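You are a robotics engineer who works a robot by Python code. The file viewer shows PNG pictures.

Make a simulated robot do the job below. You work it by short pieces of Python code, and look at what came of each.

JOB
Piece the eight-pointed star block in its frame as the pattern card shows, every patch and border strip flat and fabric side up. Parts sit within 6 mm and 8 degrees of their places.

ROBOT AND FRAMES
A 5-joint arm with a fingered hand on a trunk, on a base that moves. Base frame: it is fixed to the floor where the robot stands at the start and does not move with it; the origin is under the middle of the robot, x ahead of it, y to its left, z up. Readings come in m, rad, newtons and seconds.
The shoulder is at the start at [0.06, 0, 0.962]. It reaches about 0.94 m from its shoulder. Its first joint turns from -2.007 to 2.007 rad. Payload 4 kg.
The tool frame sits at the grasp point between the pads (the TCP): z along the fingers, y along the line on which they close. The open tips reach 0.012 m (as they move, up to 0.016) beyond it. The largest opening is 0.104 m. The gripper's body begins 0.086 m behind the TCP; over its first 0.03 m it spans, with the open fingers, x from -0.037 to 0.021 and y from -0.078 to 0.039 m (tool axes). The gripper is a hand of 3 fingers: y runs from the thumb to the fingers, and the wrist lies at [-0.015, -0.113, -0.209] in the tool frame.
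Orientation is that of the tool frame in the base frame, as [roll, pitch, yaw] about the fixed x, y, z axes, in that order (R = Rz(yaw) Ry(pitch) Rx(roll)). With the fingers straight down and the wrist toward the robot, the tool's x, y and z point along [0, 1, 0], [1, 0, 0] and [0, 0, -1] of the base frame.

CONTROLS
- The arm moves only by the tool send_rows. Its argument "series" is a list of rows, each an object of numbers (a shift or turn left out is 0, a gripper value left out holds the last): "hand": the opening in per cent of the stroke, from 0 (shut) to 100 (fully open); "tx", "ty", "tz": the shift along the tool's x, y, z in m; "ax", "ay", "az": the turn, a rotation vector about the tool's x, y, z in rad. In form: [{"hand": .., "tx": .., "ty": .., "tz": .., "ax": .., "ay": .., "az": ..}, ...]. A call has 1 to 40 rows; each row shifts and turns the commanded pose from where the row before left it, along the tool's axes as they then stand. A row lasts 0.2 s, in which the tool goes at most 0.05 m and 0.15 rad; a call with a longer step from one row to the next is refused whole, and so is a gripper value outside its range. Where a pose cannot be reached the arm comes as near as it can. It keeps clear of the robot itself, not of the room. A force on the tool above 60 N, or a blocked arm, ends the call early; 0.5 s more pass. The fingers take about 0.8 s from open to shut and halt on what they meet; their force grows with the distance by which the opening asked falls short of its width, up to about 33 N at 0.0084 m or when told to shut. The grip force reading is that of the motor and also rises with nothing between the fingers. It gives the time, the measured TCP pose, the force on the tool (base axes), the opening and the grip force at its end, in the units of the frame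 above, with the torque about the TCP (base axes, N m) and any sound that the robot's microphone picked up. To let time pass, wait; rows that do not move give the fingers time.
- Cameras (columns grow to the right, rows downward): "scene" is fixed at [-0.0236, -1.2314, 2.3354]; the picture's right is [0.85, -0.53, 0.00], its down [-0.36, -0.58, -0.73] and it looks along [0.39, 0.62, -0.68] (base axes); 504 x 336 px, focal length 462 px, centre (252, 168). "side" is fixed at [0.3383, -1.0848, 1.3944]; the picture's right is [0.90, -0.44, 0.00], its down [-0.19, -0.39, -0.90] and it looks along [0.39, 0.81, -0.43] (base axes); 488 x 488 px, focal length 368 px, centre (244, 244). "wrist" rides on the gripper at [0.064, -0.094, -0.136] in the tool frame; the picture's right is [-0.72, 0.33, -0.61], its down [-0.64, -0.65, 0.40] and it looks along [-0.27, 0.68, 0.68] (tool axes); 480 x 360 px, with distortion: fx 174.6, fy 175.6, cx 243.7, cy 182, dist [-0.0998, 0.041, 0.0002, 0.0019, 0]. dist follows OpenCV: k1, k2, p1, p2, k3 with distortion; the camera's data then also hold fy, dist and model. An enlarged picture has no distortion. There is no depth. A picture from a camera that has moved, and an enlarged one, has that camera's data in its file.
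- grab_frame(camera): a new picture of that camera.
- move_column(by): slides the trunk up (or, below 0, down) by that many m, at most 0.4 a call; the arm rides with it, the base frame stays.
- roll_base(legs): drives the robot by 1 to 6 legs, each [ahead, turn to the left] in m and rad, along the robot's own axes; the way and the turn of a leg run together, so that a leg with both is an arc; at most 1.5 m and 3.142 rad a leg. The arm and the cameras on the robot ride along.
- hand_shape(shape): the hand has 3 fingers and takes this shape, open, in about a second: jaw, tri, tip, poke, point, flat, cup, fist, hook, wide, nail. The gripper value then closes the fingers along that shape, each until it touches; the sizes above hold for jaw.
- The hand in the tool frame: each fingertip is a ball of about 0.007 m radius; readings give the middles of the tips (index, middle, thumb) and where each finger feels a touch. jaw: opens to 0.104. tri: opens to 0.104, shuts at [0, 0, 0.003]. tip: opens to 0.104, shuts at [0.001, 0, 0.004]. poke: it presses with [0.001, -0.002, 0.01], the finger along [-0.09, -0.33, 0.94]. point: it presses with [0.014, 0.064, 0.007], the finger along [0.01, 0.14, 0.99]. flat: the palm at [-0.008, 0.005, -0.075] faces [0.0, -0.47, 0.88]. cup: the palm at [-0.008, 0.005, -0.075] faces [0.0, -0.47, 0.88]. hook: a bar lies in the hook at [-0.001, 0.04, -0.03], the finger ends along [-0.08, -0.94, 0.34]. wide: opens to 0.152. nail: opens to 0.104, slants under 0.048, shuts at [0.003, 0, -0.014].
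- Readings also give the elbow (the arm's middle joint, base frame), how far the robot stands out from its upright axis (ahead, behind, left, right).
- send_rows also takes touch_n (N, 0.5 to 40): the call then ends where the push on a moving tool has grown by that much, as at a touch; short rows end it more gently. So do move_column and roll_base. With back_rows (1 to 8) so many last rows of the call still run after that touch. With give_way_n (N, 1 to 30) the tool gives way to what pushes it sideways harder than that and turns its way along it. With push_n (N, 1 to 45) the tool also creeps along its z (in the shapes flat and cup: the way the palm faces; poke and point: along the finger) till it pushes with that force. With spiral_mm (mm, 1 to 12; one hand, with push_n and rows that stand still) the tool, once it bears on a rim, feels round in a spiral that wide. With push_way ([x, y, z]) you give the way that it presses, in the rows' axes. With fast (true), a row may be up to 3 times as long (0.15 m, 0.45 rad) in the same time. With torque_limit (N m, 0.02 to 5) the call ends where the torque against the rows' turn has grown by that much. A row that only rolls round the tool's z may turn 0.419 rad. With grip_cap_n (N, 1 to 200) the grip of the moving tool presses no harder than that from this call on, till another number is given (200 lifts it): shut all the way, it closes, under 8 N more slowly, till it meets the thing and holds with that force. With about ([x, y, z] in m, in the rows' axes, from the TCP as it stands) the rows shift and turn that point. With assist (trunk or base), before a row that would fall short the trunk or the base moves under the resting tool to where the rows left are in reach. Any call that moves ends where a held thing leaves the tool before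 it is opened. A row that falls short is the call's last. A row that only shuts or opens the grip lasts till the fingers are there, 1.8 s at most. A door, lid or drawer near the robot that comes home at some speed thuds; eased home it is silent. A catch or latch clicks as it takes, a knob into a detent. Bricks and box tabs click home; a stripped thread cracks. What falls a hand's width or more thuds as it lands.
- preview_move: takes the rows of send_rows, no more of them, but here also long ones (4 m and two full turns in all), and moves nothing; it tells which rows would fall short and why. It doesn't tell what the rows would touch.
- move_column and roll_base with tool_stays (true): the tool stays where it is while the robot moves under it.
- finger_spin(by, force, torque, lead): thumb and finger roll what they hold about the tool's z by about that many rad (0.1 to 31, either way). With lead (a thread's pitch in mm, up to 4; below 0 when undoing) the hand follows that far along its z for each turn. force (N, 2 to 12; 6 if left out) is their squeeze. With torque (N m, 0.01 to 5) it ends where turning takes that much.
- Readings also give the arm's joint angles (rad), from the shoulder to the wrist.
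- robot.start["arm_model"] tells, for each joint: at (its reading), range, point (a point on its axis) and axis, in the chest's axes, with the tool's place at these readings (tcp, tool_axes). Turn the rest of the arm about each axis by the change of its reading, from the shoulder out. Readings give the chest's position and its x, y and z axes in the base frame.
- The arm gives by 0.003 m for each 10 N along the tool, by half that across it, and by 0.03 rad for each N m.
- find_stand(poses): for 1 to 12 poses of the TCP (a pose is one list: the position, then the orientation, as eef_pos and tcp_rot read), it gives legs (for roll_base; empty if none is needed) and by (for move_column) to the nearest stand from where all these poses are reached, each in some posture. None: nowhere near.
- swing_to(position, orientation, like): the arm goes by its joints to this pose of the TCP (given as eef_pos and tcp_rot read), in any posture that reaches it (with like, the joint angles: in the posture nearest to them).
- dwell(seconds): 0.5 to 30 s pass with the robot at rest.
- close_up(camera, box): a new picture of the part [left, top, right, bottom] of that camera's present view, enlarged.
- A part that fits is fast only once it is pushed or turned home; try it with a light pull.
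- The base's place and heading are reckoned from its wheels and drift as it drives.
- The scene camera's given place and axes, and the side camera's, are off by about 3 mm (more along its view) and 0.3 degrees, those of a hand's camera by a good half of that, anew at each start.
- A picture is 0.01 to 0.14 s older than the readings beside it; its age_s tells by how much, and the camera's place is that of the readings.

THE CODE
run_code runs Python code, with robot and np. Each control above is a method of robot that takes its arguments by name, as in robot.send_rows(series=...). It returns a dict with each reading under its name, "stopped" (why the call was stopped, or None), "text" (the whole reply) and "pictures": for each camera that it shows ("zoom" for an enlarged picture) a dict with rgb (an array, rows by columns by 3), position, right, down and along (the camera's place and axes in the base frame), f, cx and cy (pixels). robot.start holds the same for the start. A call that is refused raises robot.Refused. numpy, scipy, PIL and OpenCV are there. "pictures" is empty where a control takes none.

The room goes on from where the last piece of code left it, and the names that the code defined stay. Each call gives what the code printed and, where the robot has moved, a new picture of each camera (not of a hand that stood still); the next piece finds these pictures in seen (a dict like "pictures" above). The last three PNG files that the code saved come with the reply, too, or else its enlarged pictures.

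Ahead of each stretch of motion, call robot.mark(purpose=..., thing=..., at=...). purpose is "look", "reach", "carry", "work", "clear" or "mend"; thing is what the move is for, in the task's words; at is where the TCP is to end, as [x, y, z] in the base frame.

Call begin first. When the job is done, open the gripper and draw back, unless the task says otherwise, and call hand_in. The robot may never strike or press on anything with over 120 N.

Request:
begin()

```text
The code runs in /workdir/runs/start0.
t: 0.0
eef_pos: [0.2729, 0.5857, 1.0195]
tcp_rot: [-3.141, -0.001, 2.769]
force: [-0.2, -0.6, -0.2]
wrist_torque: [0.03, -0.03, 0.02]
finger_gap: 0.1034
gripper_force: 0.1
shape: jaw
fingertips: [[0.0055, 0.0581, 0.0028], [-0.0118, 0.059, 0.0035], [-0.0002, -0.0594, 0.0011]]
joint angles: [-1.199, 0.361, 0.0, 1.419, 0.0, 0.716, -0.002]
elbow: [0.1164, 0.1449, 1.2681]
trunk travel left (down, up): [-0.475, 0.515]
robot x, y, heading: [-0.0026, 0.0029, 0.004]
stands out: [0.319, 0.286, 0.657, 0.326]
chest position: [0.0004, -0.0001, 0.962]
chest axes: [[1.0, 0.0, 0.0], [0.0, 1.0, -0.0002], [0.0, 0.0002, 1.0]]
at 0 s; pictures: scene, wrist, side
```

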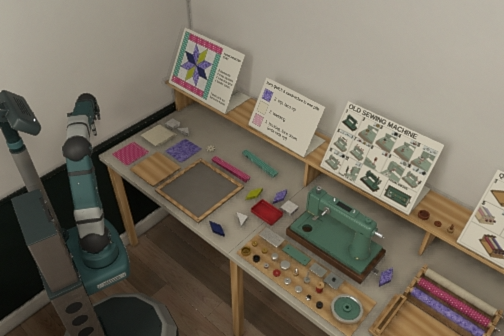

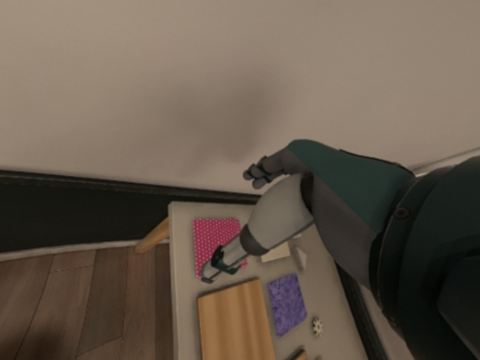

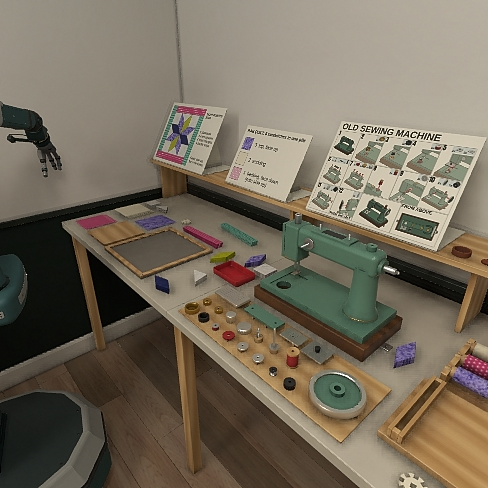

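```python
from PIL import Image
import cv2
print(robot.start.keys())
print(robot.start['arm_model'])
def save(p,name,scale=1):
    im=Image.fromarray(p['rgb'].astype('uint8'))
    if scale!=1: im=im.resize((int(im.width*scale),int(im.height*scale)),Image.LANCZOS)
    im.save(name)
z1=robot.close_up(camera='scene',box=[160,20,256,116])
z2=robot.close_up(camera='side',box=[145,95,235,185])
z3=robot.close_up(camera='scene',box=[130,125,320,255])
for i,z in enumerate([z1,z2,z3]):
    p=z['pictures']['zoom']; print(p['rgb'].shape,{k:v for k,v in p.items() if k!='rgb'})
    save(p,f'z{i}.png')
```

```text
dict_keys(['stopped', 'text', 't', 'eef_pos', 'tcp_rot', 'force', 'wrist_torque', 'finger_gap', 'gripper_force', 'shape', 'fingertips', 'joint angles', 'elbow', 'trunk travel left (down, up)', 'robot x, y, heading', 'stands out', 'chest position', 'chest axes', 'pictures', 'arm_model'])
{'at': [-1.19887, 0.36216, 0.0, 1.41878, 0.0, 0.71489, -0.00087], 'range': [[-1.95477, 1.95477], [-0.31416, 2.70526], [0.0, 0.0], [0.03491, 2.56563], [0.0, 0.0], [-2.00713, 2.00713], [-3.00197, 3.00197]], 'point': [[0.06, -0.0002, -0.0999], [0.06, -0.0002, 0.0001], [0.0731, 0.0334, 0.0953], [0.1164, 0.1443, 0.3042], [0.1596, 0.2549, 0.3171], [0.2453, 0.4747, 0.2669], [0.2606, 0.5139, 0.211]], 'axis': [[0.0, 0.0002, -1.0], [-0.9316, 0.3635, 0.0001], [0.0, 0.0, 0.0], [-0.9316, 0.3635, 0.0001], [0.0, 0.0, 0.0], [-0.9316, 0.3635, 0.0001], [0.2188, 0.5609, -0.7984]], 'slides': [False, False, False, False, False, False, False], 'tcp': [0.2725, 0.5859, 0.0577], 'tool_axes': [[-0.9319, 0.3628, -0.0005], [0.3628, 0.9319, 0.0003], [0.0006, 0.0001, -1.0]]}
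(336, 504, 3) {'position': array([-0.0236, -1.2314,  2.3354]), 'right': array([ 0.8476, -0.5307,  0.    ]), 'down': array([-0.3626, -0.5791, -0.7302]), 'along': array([ 0.3875,  0.6189, -0.6832]), 'f': 1615.5, 'cx': 406.0, 'cy': 518.0, 'age_s': 0.05}
(488, 488, 3) {'position': array([ 0.3383, -1.0848,  1.3944]), 'right': array([ 0.8996, -0.4366,  0.    ]), 'down': array([-0.1869, -0.3851, -0.9037]), 'along': array([ 0.3946,  0.813 , -0.4281]), 'f': 1992.6, 'cx': 536.8, 'cy': 807.9, 'age_s': 0.03}
(336, 504, 3) {'position': array([-0.0236, -1.2314,  2.3354]), 'right': array([ 0.8476, -0.5307,  0.    ]), 'down': array([-0.3626, -0.5791, -0.7302]), 'along': array([ 0.3875,  0.6189, -0.6832]), 'f': 1193.0, 'cx': 321.8, 'cy': 111.1, 'age_s': 0.05}
at 0 s; pictures: z0.png, z1.png, z2.png
```

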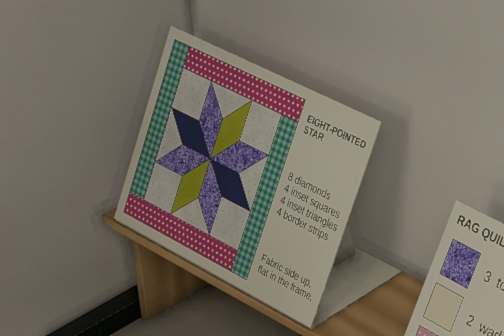

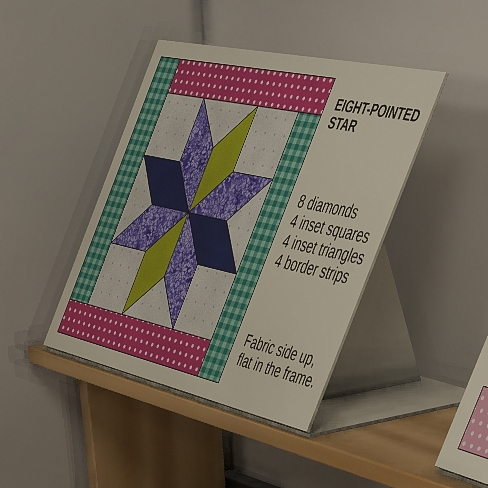

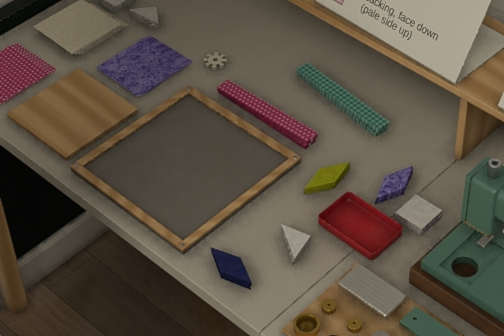

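```python
def zoom(cam,box,name,scale=2):
    z=robot.close_up(camera=cam,box=box)
    p=z['pictures']['zoom']; save(p,name,scale); return p
a=zoom('scene',[200,175,305,245],'a.png')
b=zoom('side',[145,215,285,310],'b.png')
c=zoom('scene',[100,105,230,190],'c.png')
```

```text
at 0 s; pictures: a.png, b.png, c.png
```

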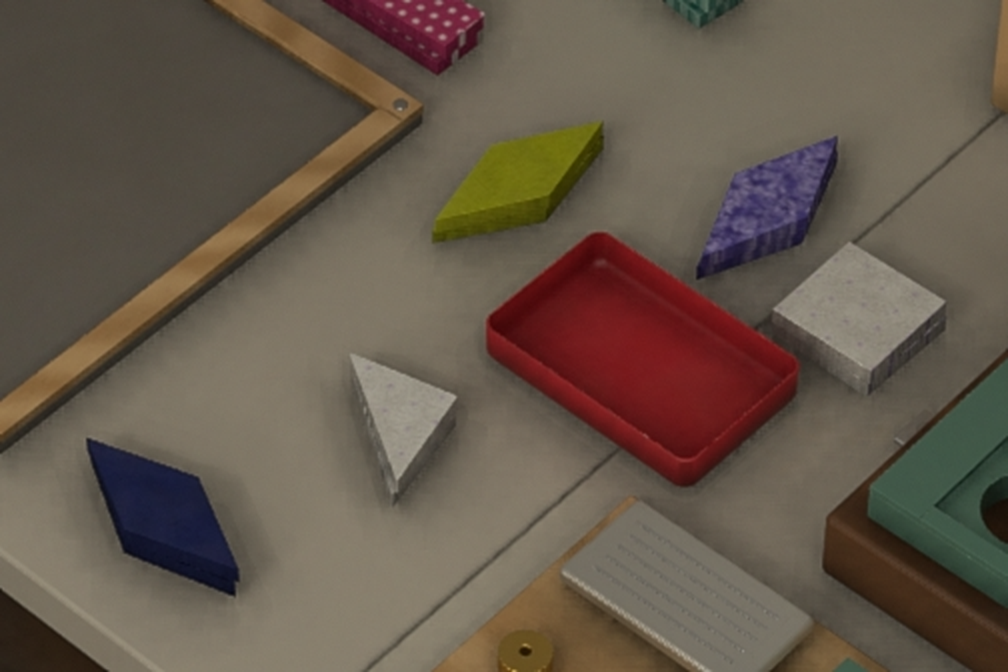

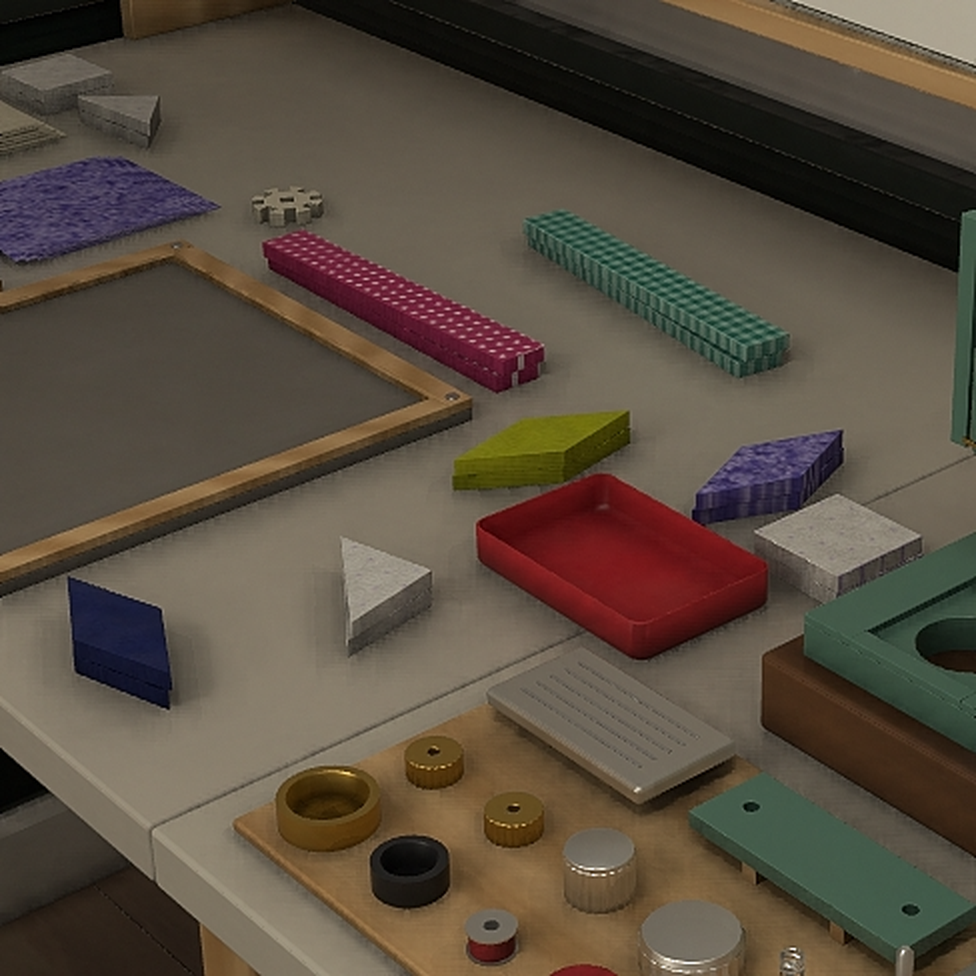

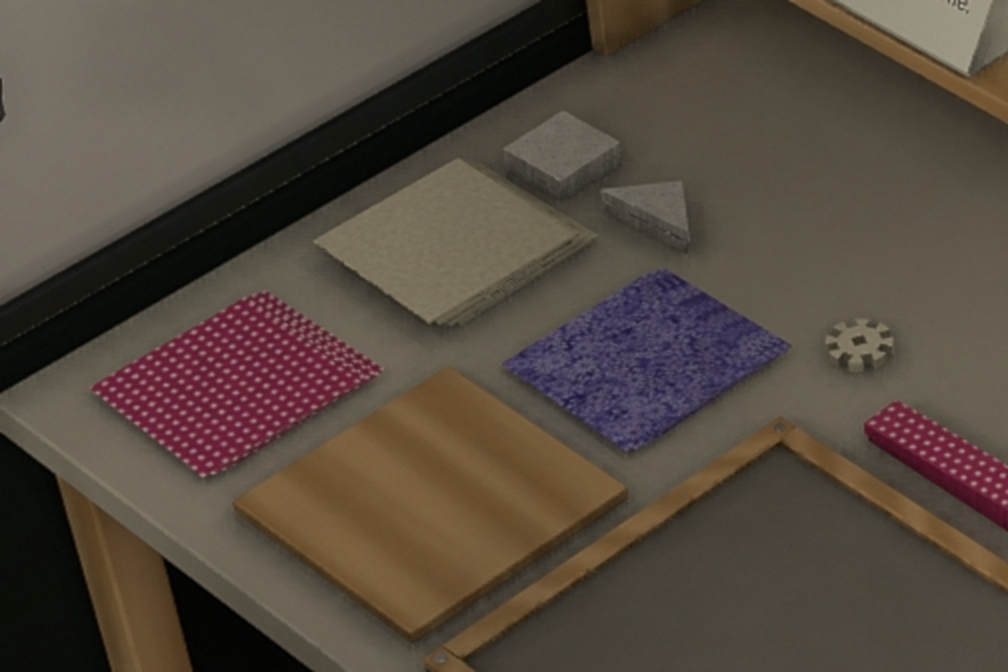

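```python
a=zoom('scene',[340,235,445,305],'a.png')
b=zoom('side',[360,310,450,400],'b.png')
p=robot.grab_frame(camera='scene')['pictures']['scene']; save(p,'c.png',3)
```

```text
at 0 s; pictures: a.png, b.png, c.png
```

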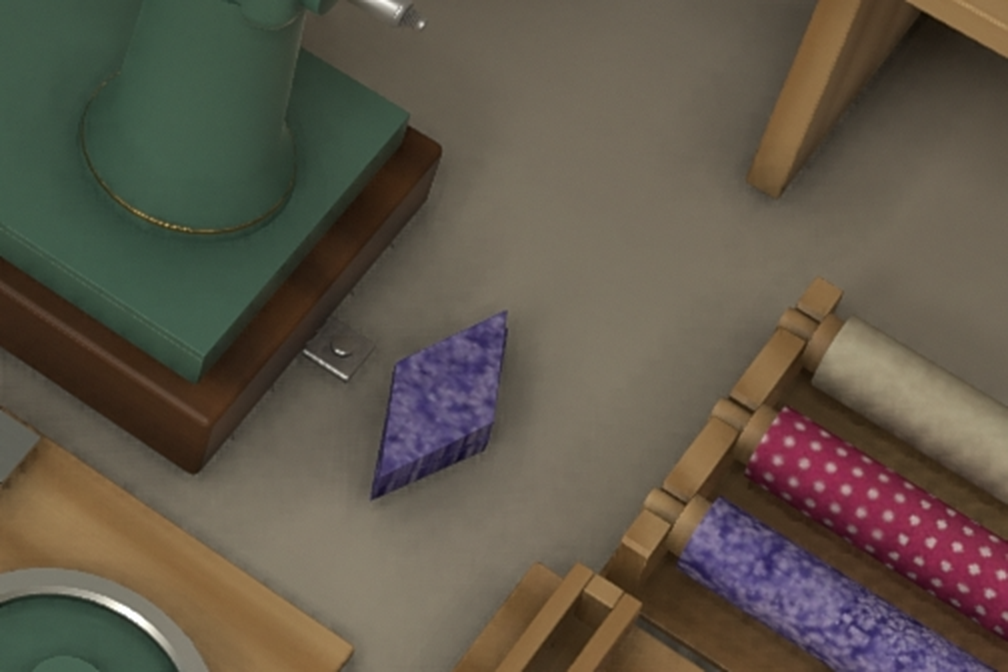

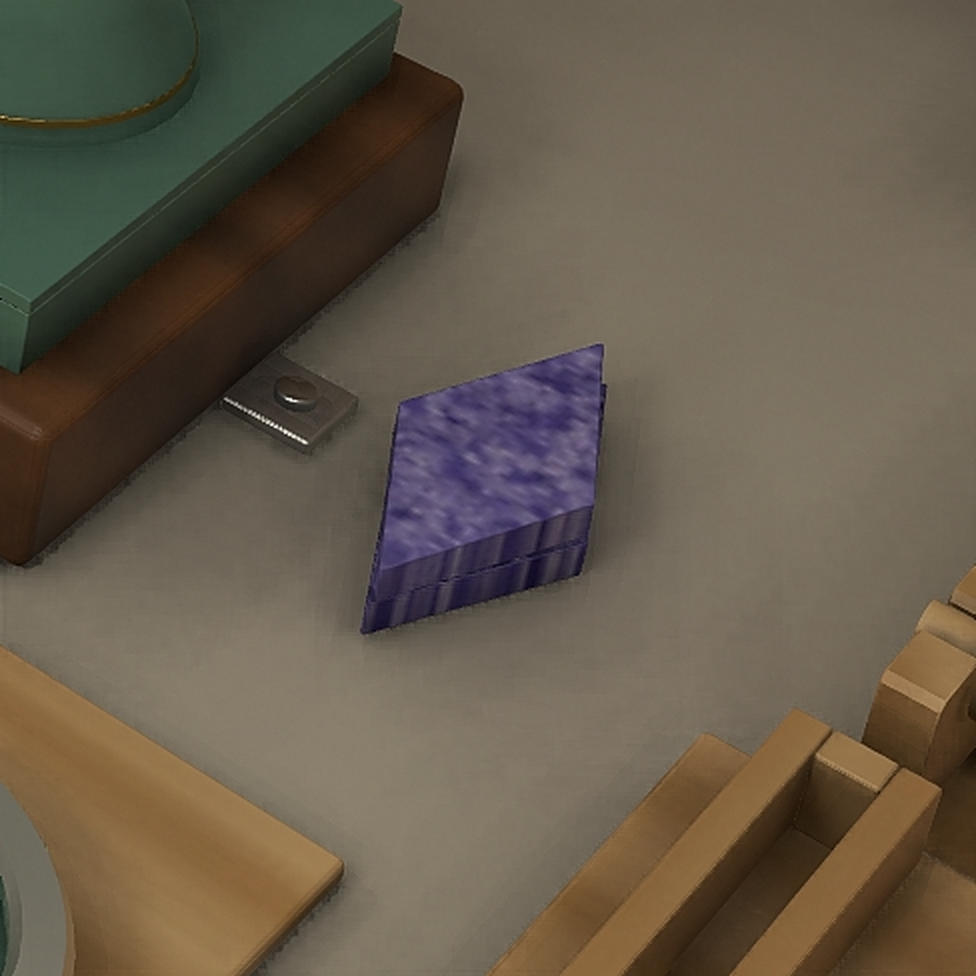

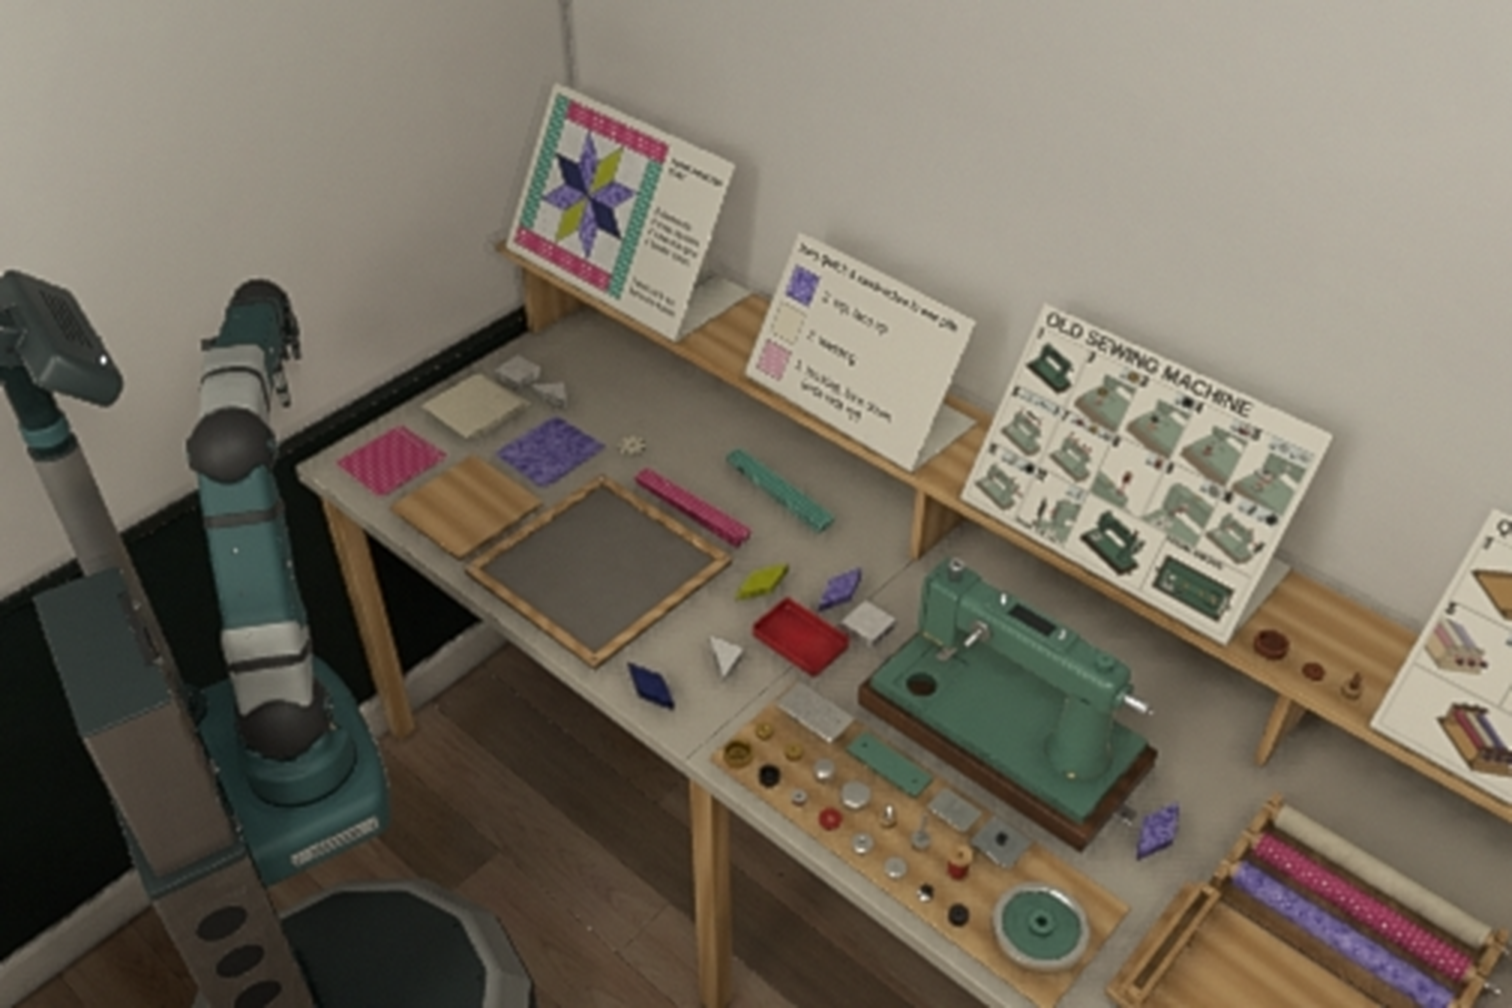

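```python
def ray(p,u,v):
    d=p['along']+p['right']*(u-p['cx'])/p['f']+p['down']*(v-p['cy'])/p['f']
    return np.array(p['position']),d/np.linalg.norm(d)
def onz(p,u,v,z):
    o,d=ray(p,u,v); return o+d*(z-o[2])/d[2]
def tri(rs):
    A=np.zeros((3,3));b=np.zeros(3)
    for o,d in rs:
        M=np.eye(3)-np.outer(d,d);A+=M;b+=M@o
    x=np.linalg.solve(A,b)
    return x,[float(np.linalg.norm(np.cross(x-o,d))) for o,d in rs]
def proj(p,X):
    X=np.atleast_2d(X)-p['position']
    z=X@p['along']
    return np.stack([p['cx']+p['f']*(X@p['right'])/z,p['cy']+p['f']*(X@p['down'])/z],-1)
np.set_printoptions(precision=4,suppress=True,linewidth=160)
A=robot.close_up(camera='scene',box=[200,175,305,245])['pictures']['zoom']
B=robot.close_up(camera='side',box=[145,215,285,310])['pictures']['zoom']
pairs={'frame screw':((400,104),(451,397)),'green tip far':((603,123),(629,410)),'green tip near':((433,229),(454,461)),
'navy tip1':((87,438),(69,576)),'navy tip2':((238,569),(171,676)),'tri1':((350,353),(342,537)),'tri2':((457,397),(432,572)),'tri3':((396,484),(349,622)),
'purple far':((837,137),(843,430)),'sq top':((850,243),(838,495)),'sq r':((945,304),(921,538)),'sq n':((868,371),(836,573)),'sq l':((773,310),(755,533)),'green bot':((433,242),(454,489)),'navy bot':((235,596),(170,708))}
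for k,(s,t) in pairs.items():
    print(k,*tri([ray(A,s[0]/2,s[1]/2),ray(B,t[0]/2,t[1]/2)]))
print(robot.start['pictures']['scene'].keys(), robot.start['pictures']['wrist'].keys())
for c in ['scene','side','wrist']:
    print({k:v for k,v in robot.start['pictures'][c].items() if k!='rgb'})
```

```text
frame screw [0.763  0.1054 0.7731] [0.007383174436711272, 0.007383174436711296]
green tip far [0.8365 0.033  0.7819] [0.007677382328448227, 0.00767738232844822]
green tip near [0.7298 0.0174 0.782 ] [0.008687295707234303, 0.008687295707234149]
navy tip1 [ 0.5275 -0.0044  0.7766] [0.007078136965974908, 0.0070781369659746445]
navy tip2 [ 0.5493 -0.1052  0.7727] [0.006411165259711924, 0.006411165259711988]
tri1 [ 0.6562 -0.0255  0.7775] [0.007201596916880446, 0.007201596916880282]
tri2 [ 0.6845 -0.0748  0.7766] [0.006960678582663949, 0.006960678582664067]
tri3 [ 0.6324 -0.1061  0.7795] [0.006909955137497542, 0.006909955137497669]
purple far [ 0.9279 -0.037   0.7823] [0.007678074462047043, 0.0076780744620470655]
sq top [ 0.8924 -0.0972  0.7812] [0.007122707518386031, 0.007122707518386048]
sq r [ 0.9072 -0.1536  0.7817] [0.0070691561941855306, 0.0070691561941856745]
sq n [ 0.8509 -0.1701  0.7846] [0.007310042168415576, 0.00731004216841561]
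sq l [ 0.8381 -0.1115  0.7795] [0.007412997995140788, 0.007412997995140711]
green bot [0.7341 0.0273 0.7605] [0.007295540929491096, 0.007295540929491155]
navy bot [ 0.5468 -0.1064  0.7568] [0.006848750426666093, 0.006848750426666181]
dict_keys(['position', 'right', 'down', 'along', 'f', 'cx', 'cy', 'age_s', 'rgb']) dict_keys(['position', 'right', 'down', 'along', 'f', 'cx', 'cy', 'fy', 'dist', 'model', 'age_s', 'rgb'])
{'position': array([-0.0236, -1.2314,  2.3354]), 'right': array([ 0.8476, -0.5307,  0.    ]), 'down': array([-0.3626, -0.5791, -0.7302]), 'along': array([ 0.3875,  0.6189, -0.6832]), 'f': 461.6, 'cx': 252.0, 'cy': 168.0, 'age_s': 0.05}
{'position': array([ 0.3383, -1.0848,  1.3944]), 'right': array([ 0.8996, -0.4366,  0.    ]), 'down': array([-0.1869, -0.3851, -0.9037]), 'along': array([ 0.3946,  0.813 , -0.4281]), 'f': 367.5, 'cx': 244.0, 'cy': 244.0, 'age_s': 0.03}
{'position': array([0.1787, 0.5208, 1.1543]), 'right': array([0.789 , 0.0418, 0.6129]), 'down': array([ 0.3593, -0.8407, -0.4051]), 'along': array([ 0.4983,  0.5398, -0.6785]), 'f': 174.6, 'cx': 243.7, 'cy': 182.0, 'fy': 175.6, 'dist': array([-0.0998,  0.041 ,  0.0002,  0.0019,  0.    ]), 'model': 'radial', 'age_s': 0.031}
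at 0 s; pictures: 011_zoom.png, 012_zoom.png
```

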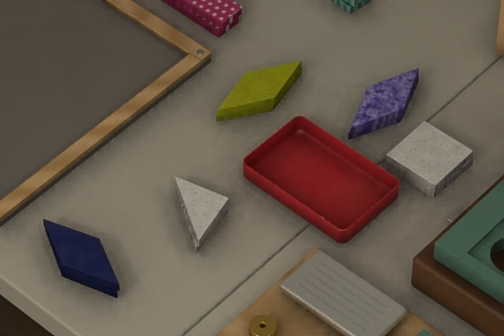

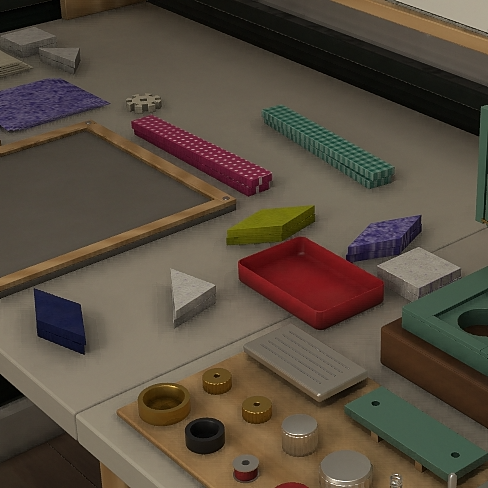

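```python
import time
F={c:robot.start['pictures'][c] for c in ['scene','side']}
def cu(cam,X,k=6):
    p=F[cam]; u,v=proj(p,X)[0]
    H,W=p['rgb'].shape[:2]
    w=W/k;h=H/k
    l=min(max(u-w/2,0),W-w);t=min(max(v-h/2,0),H-h)
    return robot.close_up(camera=cam,box=[l,t,l+w,t+h])['pictures']['zoom']
a=cu('scene',[0.63,0.25,0.76],4.8);save(a,'a.png',3)
b=cu('side',[0.63,0.25,0.76],4);save(b,'b.png',3)
print({k:v for k,v in a.items() if k!='rgb'},{k:v for k,v in b.items() if k!='rgb'})
```

```text
{'position': array([-0.0236, -1.2314,  2.3354]), 'right': array([ 0.8476, -0.5307,  0.    ]), 'down': array([-0.3626, -0.5791, -0.7302]), 'along': array([ 0.3875,  0.6189, -0.6832]), 'f': 2215.6, 'cx': 481.0, 'cy': 113.3, 'age_s': 0.05} {'position': array([ 0.3383, -1.0848,  1.3944]), 'right': array([ 0.8996, -0.4366,  0.    ]), 'down': array([-0.1869, -0.3851, -0.9037]), 'along': array([ 0.3946,  0.813 , -0.4281]), 'f': 1469.9, 'cx': 564.0, 'cy': 239.2, 'age_s': 0.03}
at 0 s; pictures: a.png, b.png
```

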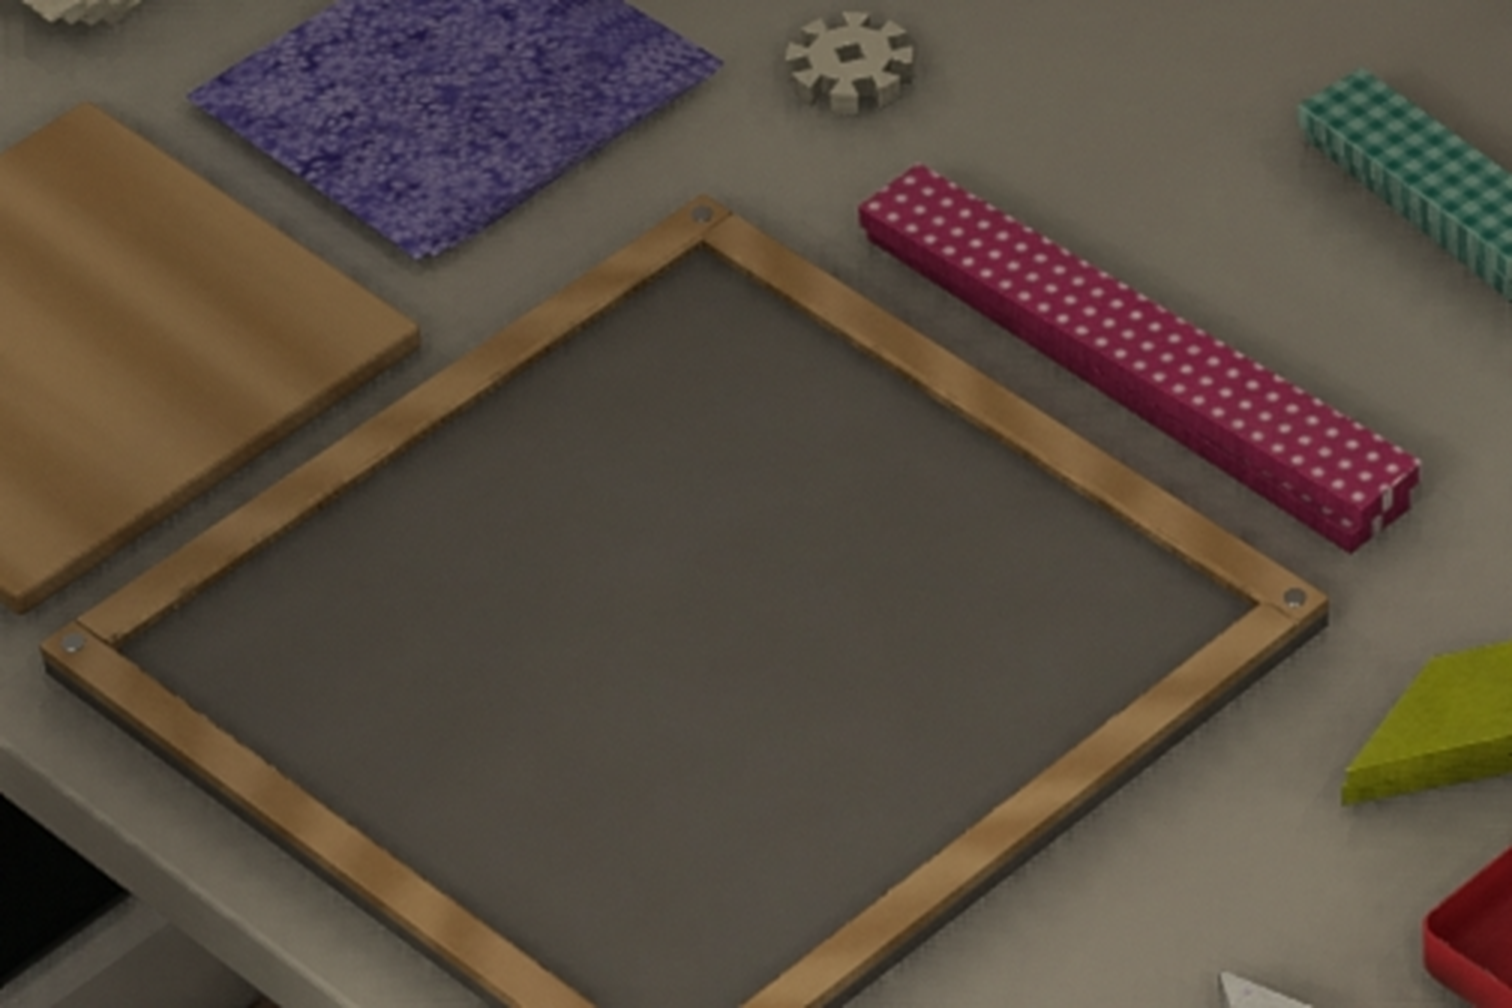

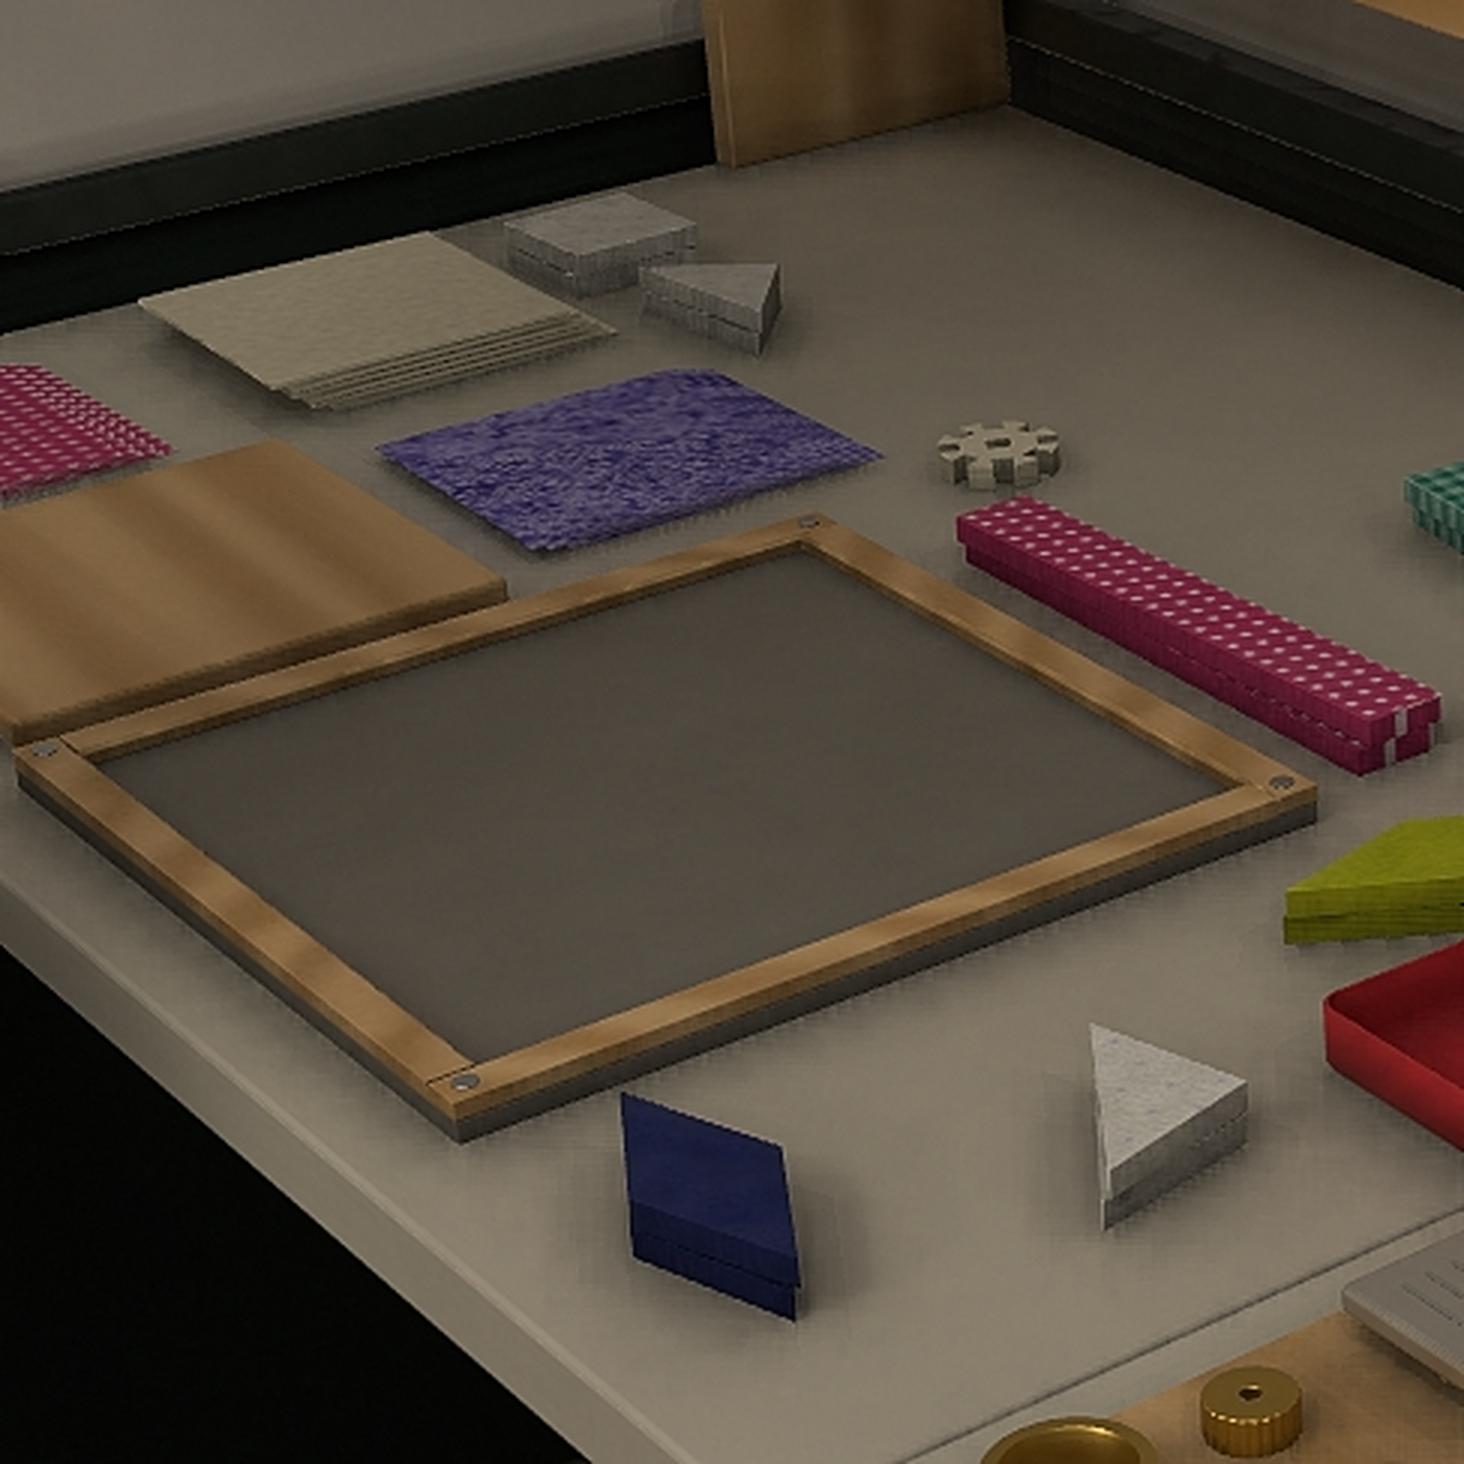

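```python
import io,contextlib
def mosaic(cam,box,k=6):
    p=F[cam]; H,W=p['rgb'].shape[:2]
    w=W/k;h=H/k
    l0,t0,r0,b0=box
    nx=int(np.ceil((r0-l0)/w));ny=int(np.ceil((b0-t0)/h))
    l0=min(l0,W-nx*w);t0=min(t0,H-ny*h)
    img=np.zeros((ny*H,nx*W,3),np.uint8);out=None
    for j in range(ny):
        for i in range(nx):
            z=robot.close_up(camera=cam,box=[l0+i*w,t0+j*h,l0+(i+1)*w,t0+(j+1)*h])['pictures']['zoom']
            img[j*H:(j+1)*H,i*W:(i+1)*W]=z['rgb']
            if out is None: out=dict(z)
            else:
                e=(z['cx']+i*W-out['cx'],z['cy']+j*H-out['cy'],z['f']-out['f'])
                if max(map(abs,e))>0.3: print('mosaic off',e)
    out['rgb']=img; out['cam']=cam
    return out
M0={'scene':mosaic('scene',[90,100,420,320]),'side':mosaic('side',[55,180,450,400])}
for c in M0: print(c,M0[c]['rgb'].shape,M0[c]['f'],M0[c]['cx'],M0[c]['cy'])
save(M0['scene'],'a.png');save(M0['side'],'b.png')
```

```text
mosaic off (-0.7999999999999545, -0.19999999999998863, -2.700000000000273)
mosaic off (-0.599999999999909, 0.0, 0.0)
mosaic off (-0.599999999999909, 0.0, 0.0)
mosaic off (0.40000000000009095, -0.19999999999998863, -2.700000000000273)
mosaic off (-1.099999999999909, 0.10000000000002274, -2.700000000000273)
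mosaic off (-0.7999999999999545, 0.10000000000002274, -2.700000000000273)
mosaic off (-0.5, 0.10000000000002274, -2.700000000000273)
mosaic off (0.09999999999990905, 0.10000000000002274, -2.700000000000273)
mosaic off (0.40000000000009095, 0.10000000000002274, -2.700000000000273)
mosaic off (0.0, -0.5999999999999659, 0.0)
mosaic off (-0.7999999999999545, 0.4000000000000341, -2.700000000000273)
mosaic off (-0.599999999999909, -0.5999999999999659, 0.0)
mosaic off (-0.599999999999909, -0.5999999999999659, 0.0)
mosaic off (0.40000000000009095, 0.4000000000000341, -2.700000000000273)
scene (1344, 2016, 3) 2769.5 972.0 408.0
side (1464, 2440, 3) 2205.8 1134.5 384.2
at 0 s; pictures: none, as the robot has not moved
```

```python
def mosaic(cam,box,k=6):
    p=robot.grab_frame(camera=cam)['pictures'][cam]; H,W=p['rgb'].shape[:2]
    w=W/k;h=H/k
    l0,t0,r0,b0=[float(x) for x in box]
    l0=max(l0,0);t0=max(t0,0);r0=min(r0,W);b0=min(b0,H)
    f=F[cam]['f']*k; cx=(W/2-l0)*k; cy=(H/2-t0)*k
    OW,OH=int((r0-l0)*k),int((b0-t0)*k)
    img=np.zeros((OH,OW,3),np.float32);wt=np.zeros((OH,OW),np.float32)
    nx=max(1,int(np.ceil((r0-l0-2)/(w-2))));ny=max(1,int(np.ceil((b0-t0-2)/(h-2))))
    for t in (np.linspace(t0,b0-h,ny) if ny>1 else [min(t0,H-h)]):
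        for l in (np.linspace(l0,r0-w,nx) if nx>1 else [min(l0,W-w)]):
            z=robot.close_up(camera=cam,box=[l,t,l+w,t+h])['pictures']['zoom']
            s=f/z['f']
            Mx=np.array([[s,0,(0.5-z['cx'])*s+cx-0.5],[0,s,(0.5-z['cy'])*s+cy-0.5]])
            m=np.zeros((H,W),np.float32);m[2:-2,2:-2]=1;m+=1e-3
            mm=cv2.warpAffine(m,Mx,(OW,OH),flags=cv2.INTER_LINEAR)
            img+=cv2.warpAffine(z['rgb'].astype(np.float32),Mx,(OW,OH),flags=cv2.INTER_CUBIC,borderMode=cv2.BORDER_REPLICATE)*mm[...,None];wt+=mm
    out=dict(p);out.update(f=f,cx=cx,cy=cy,rgb=np.clip(img/np.maximum(wt,1e-6)[...,None],0,255).astype(np.uint8),cam=cam)
    return out
M0={'scene':mosaic('scene',[90,100,420,320]),'side':mosaic('side',[55,180,450,400])}
def bright(im,g=1.5): return np.clip(im.astype(float)*g,0,255).astype(np.uint8)
def ortho(p,z,x0,x1,y0,y1,res=0.0005):
    # up = +x, left = +y
    xs=np.arange(x1,x0,-res)-res/2;ys=np.arange(y1,y0,-res)-res/2
    X,Y=np.meshgrid(xs,ys,indexing='ij')
    uv=proj(p,np.stack([X.ravel(),Y.ravel(),np.full(X.size,z)],-1)).reshape(*X.shape,2)-0.5
    return cv2.remap(p['rgb'],uv[...,0].astype(np.float32),uv[...,1].astype(np.float32),cv2.INTER_CUBIC)
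Image.fromarray(bright(ortho(M0['scene'],0.78,0.4,1.1,-0.8,0.8,0.001))).save('a.png')
Image.fromarray(bright(ortho(M0['side'],0.78,0.4,1.1,-0.8,0.8,0.001))).save('b.png')
```

```text
at 0 s; pictures: a.png, b.png
```

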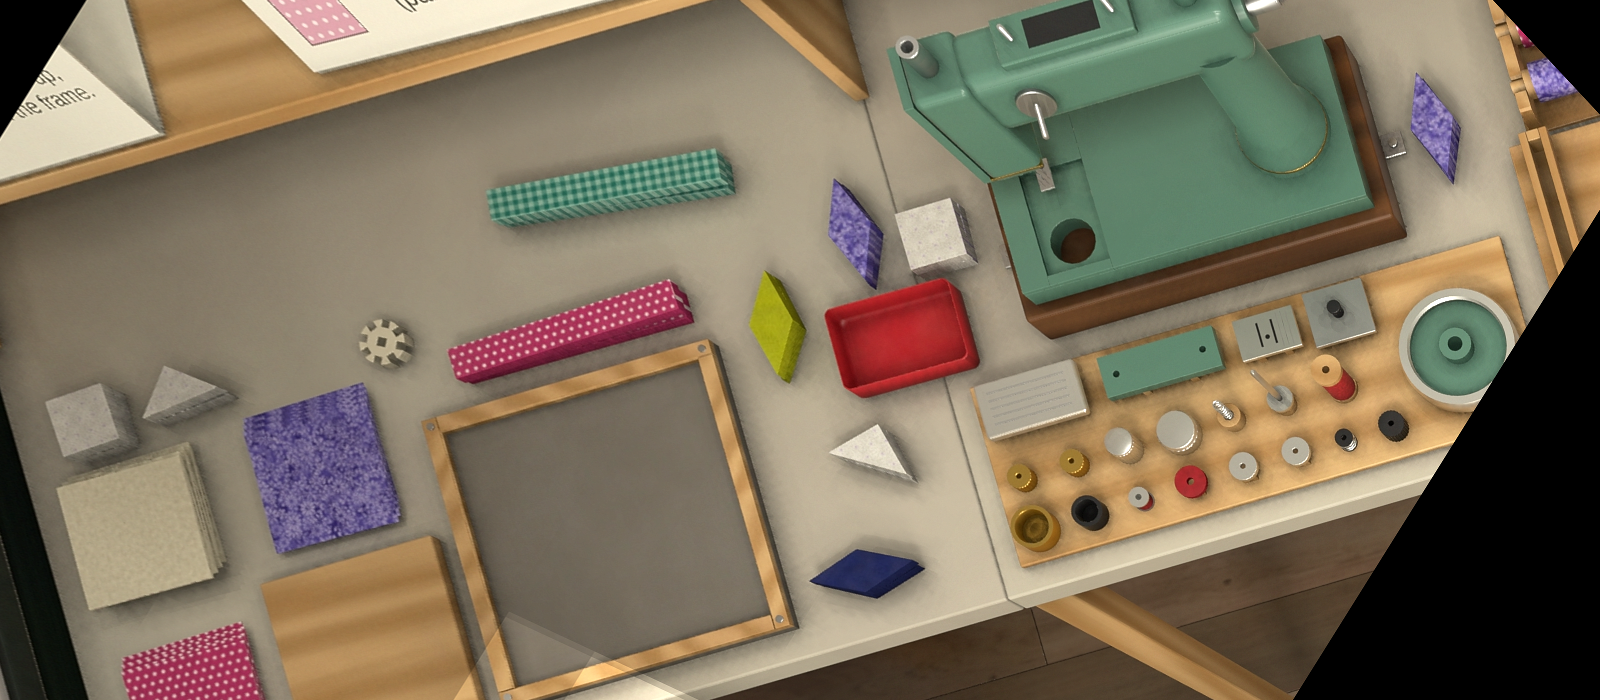

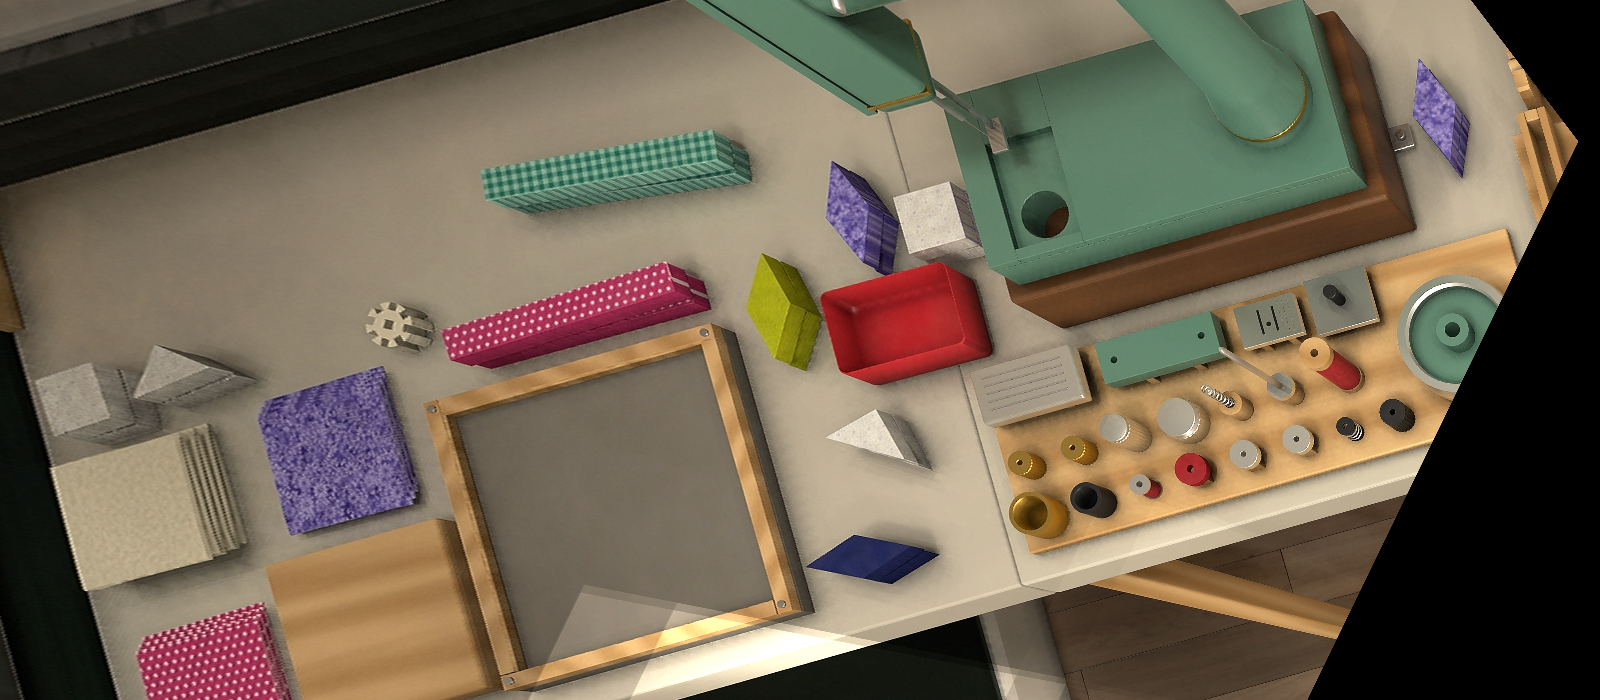

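```python
p=robot.close_up(camera='side',box=[145,95,235,185])['pictures']['zoom']
src=np.float32([[160.5,56],[336,77.5],[220,383],[57.5,332]])
dst=np.float32([[50,50],[950,50],[950,950],[50,950]])
Hm=cv2.getPerspectiveTransform(src-0.5,dst)
Image.fromarray(bright(cv2.warpPerspective(p['rgb'],Hm,(1000,1000),flags=cv2.INTER_CUBIC))).save('a.png')
p2=cu('scene',[0.92,0.86,1.02],6)
p2=robot.close_up(camera='scene',box=[160,28,244,84+0])['pictures']['zoom']
p2=mosaic('scene',[160,22,250,118]);save(p2,'b.png',2)
```

```text
at 0 s; pictures: a.png, b.png
```

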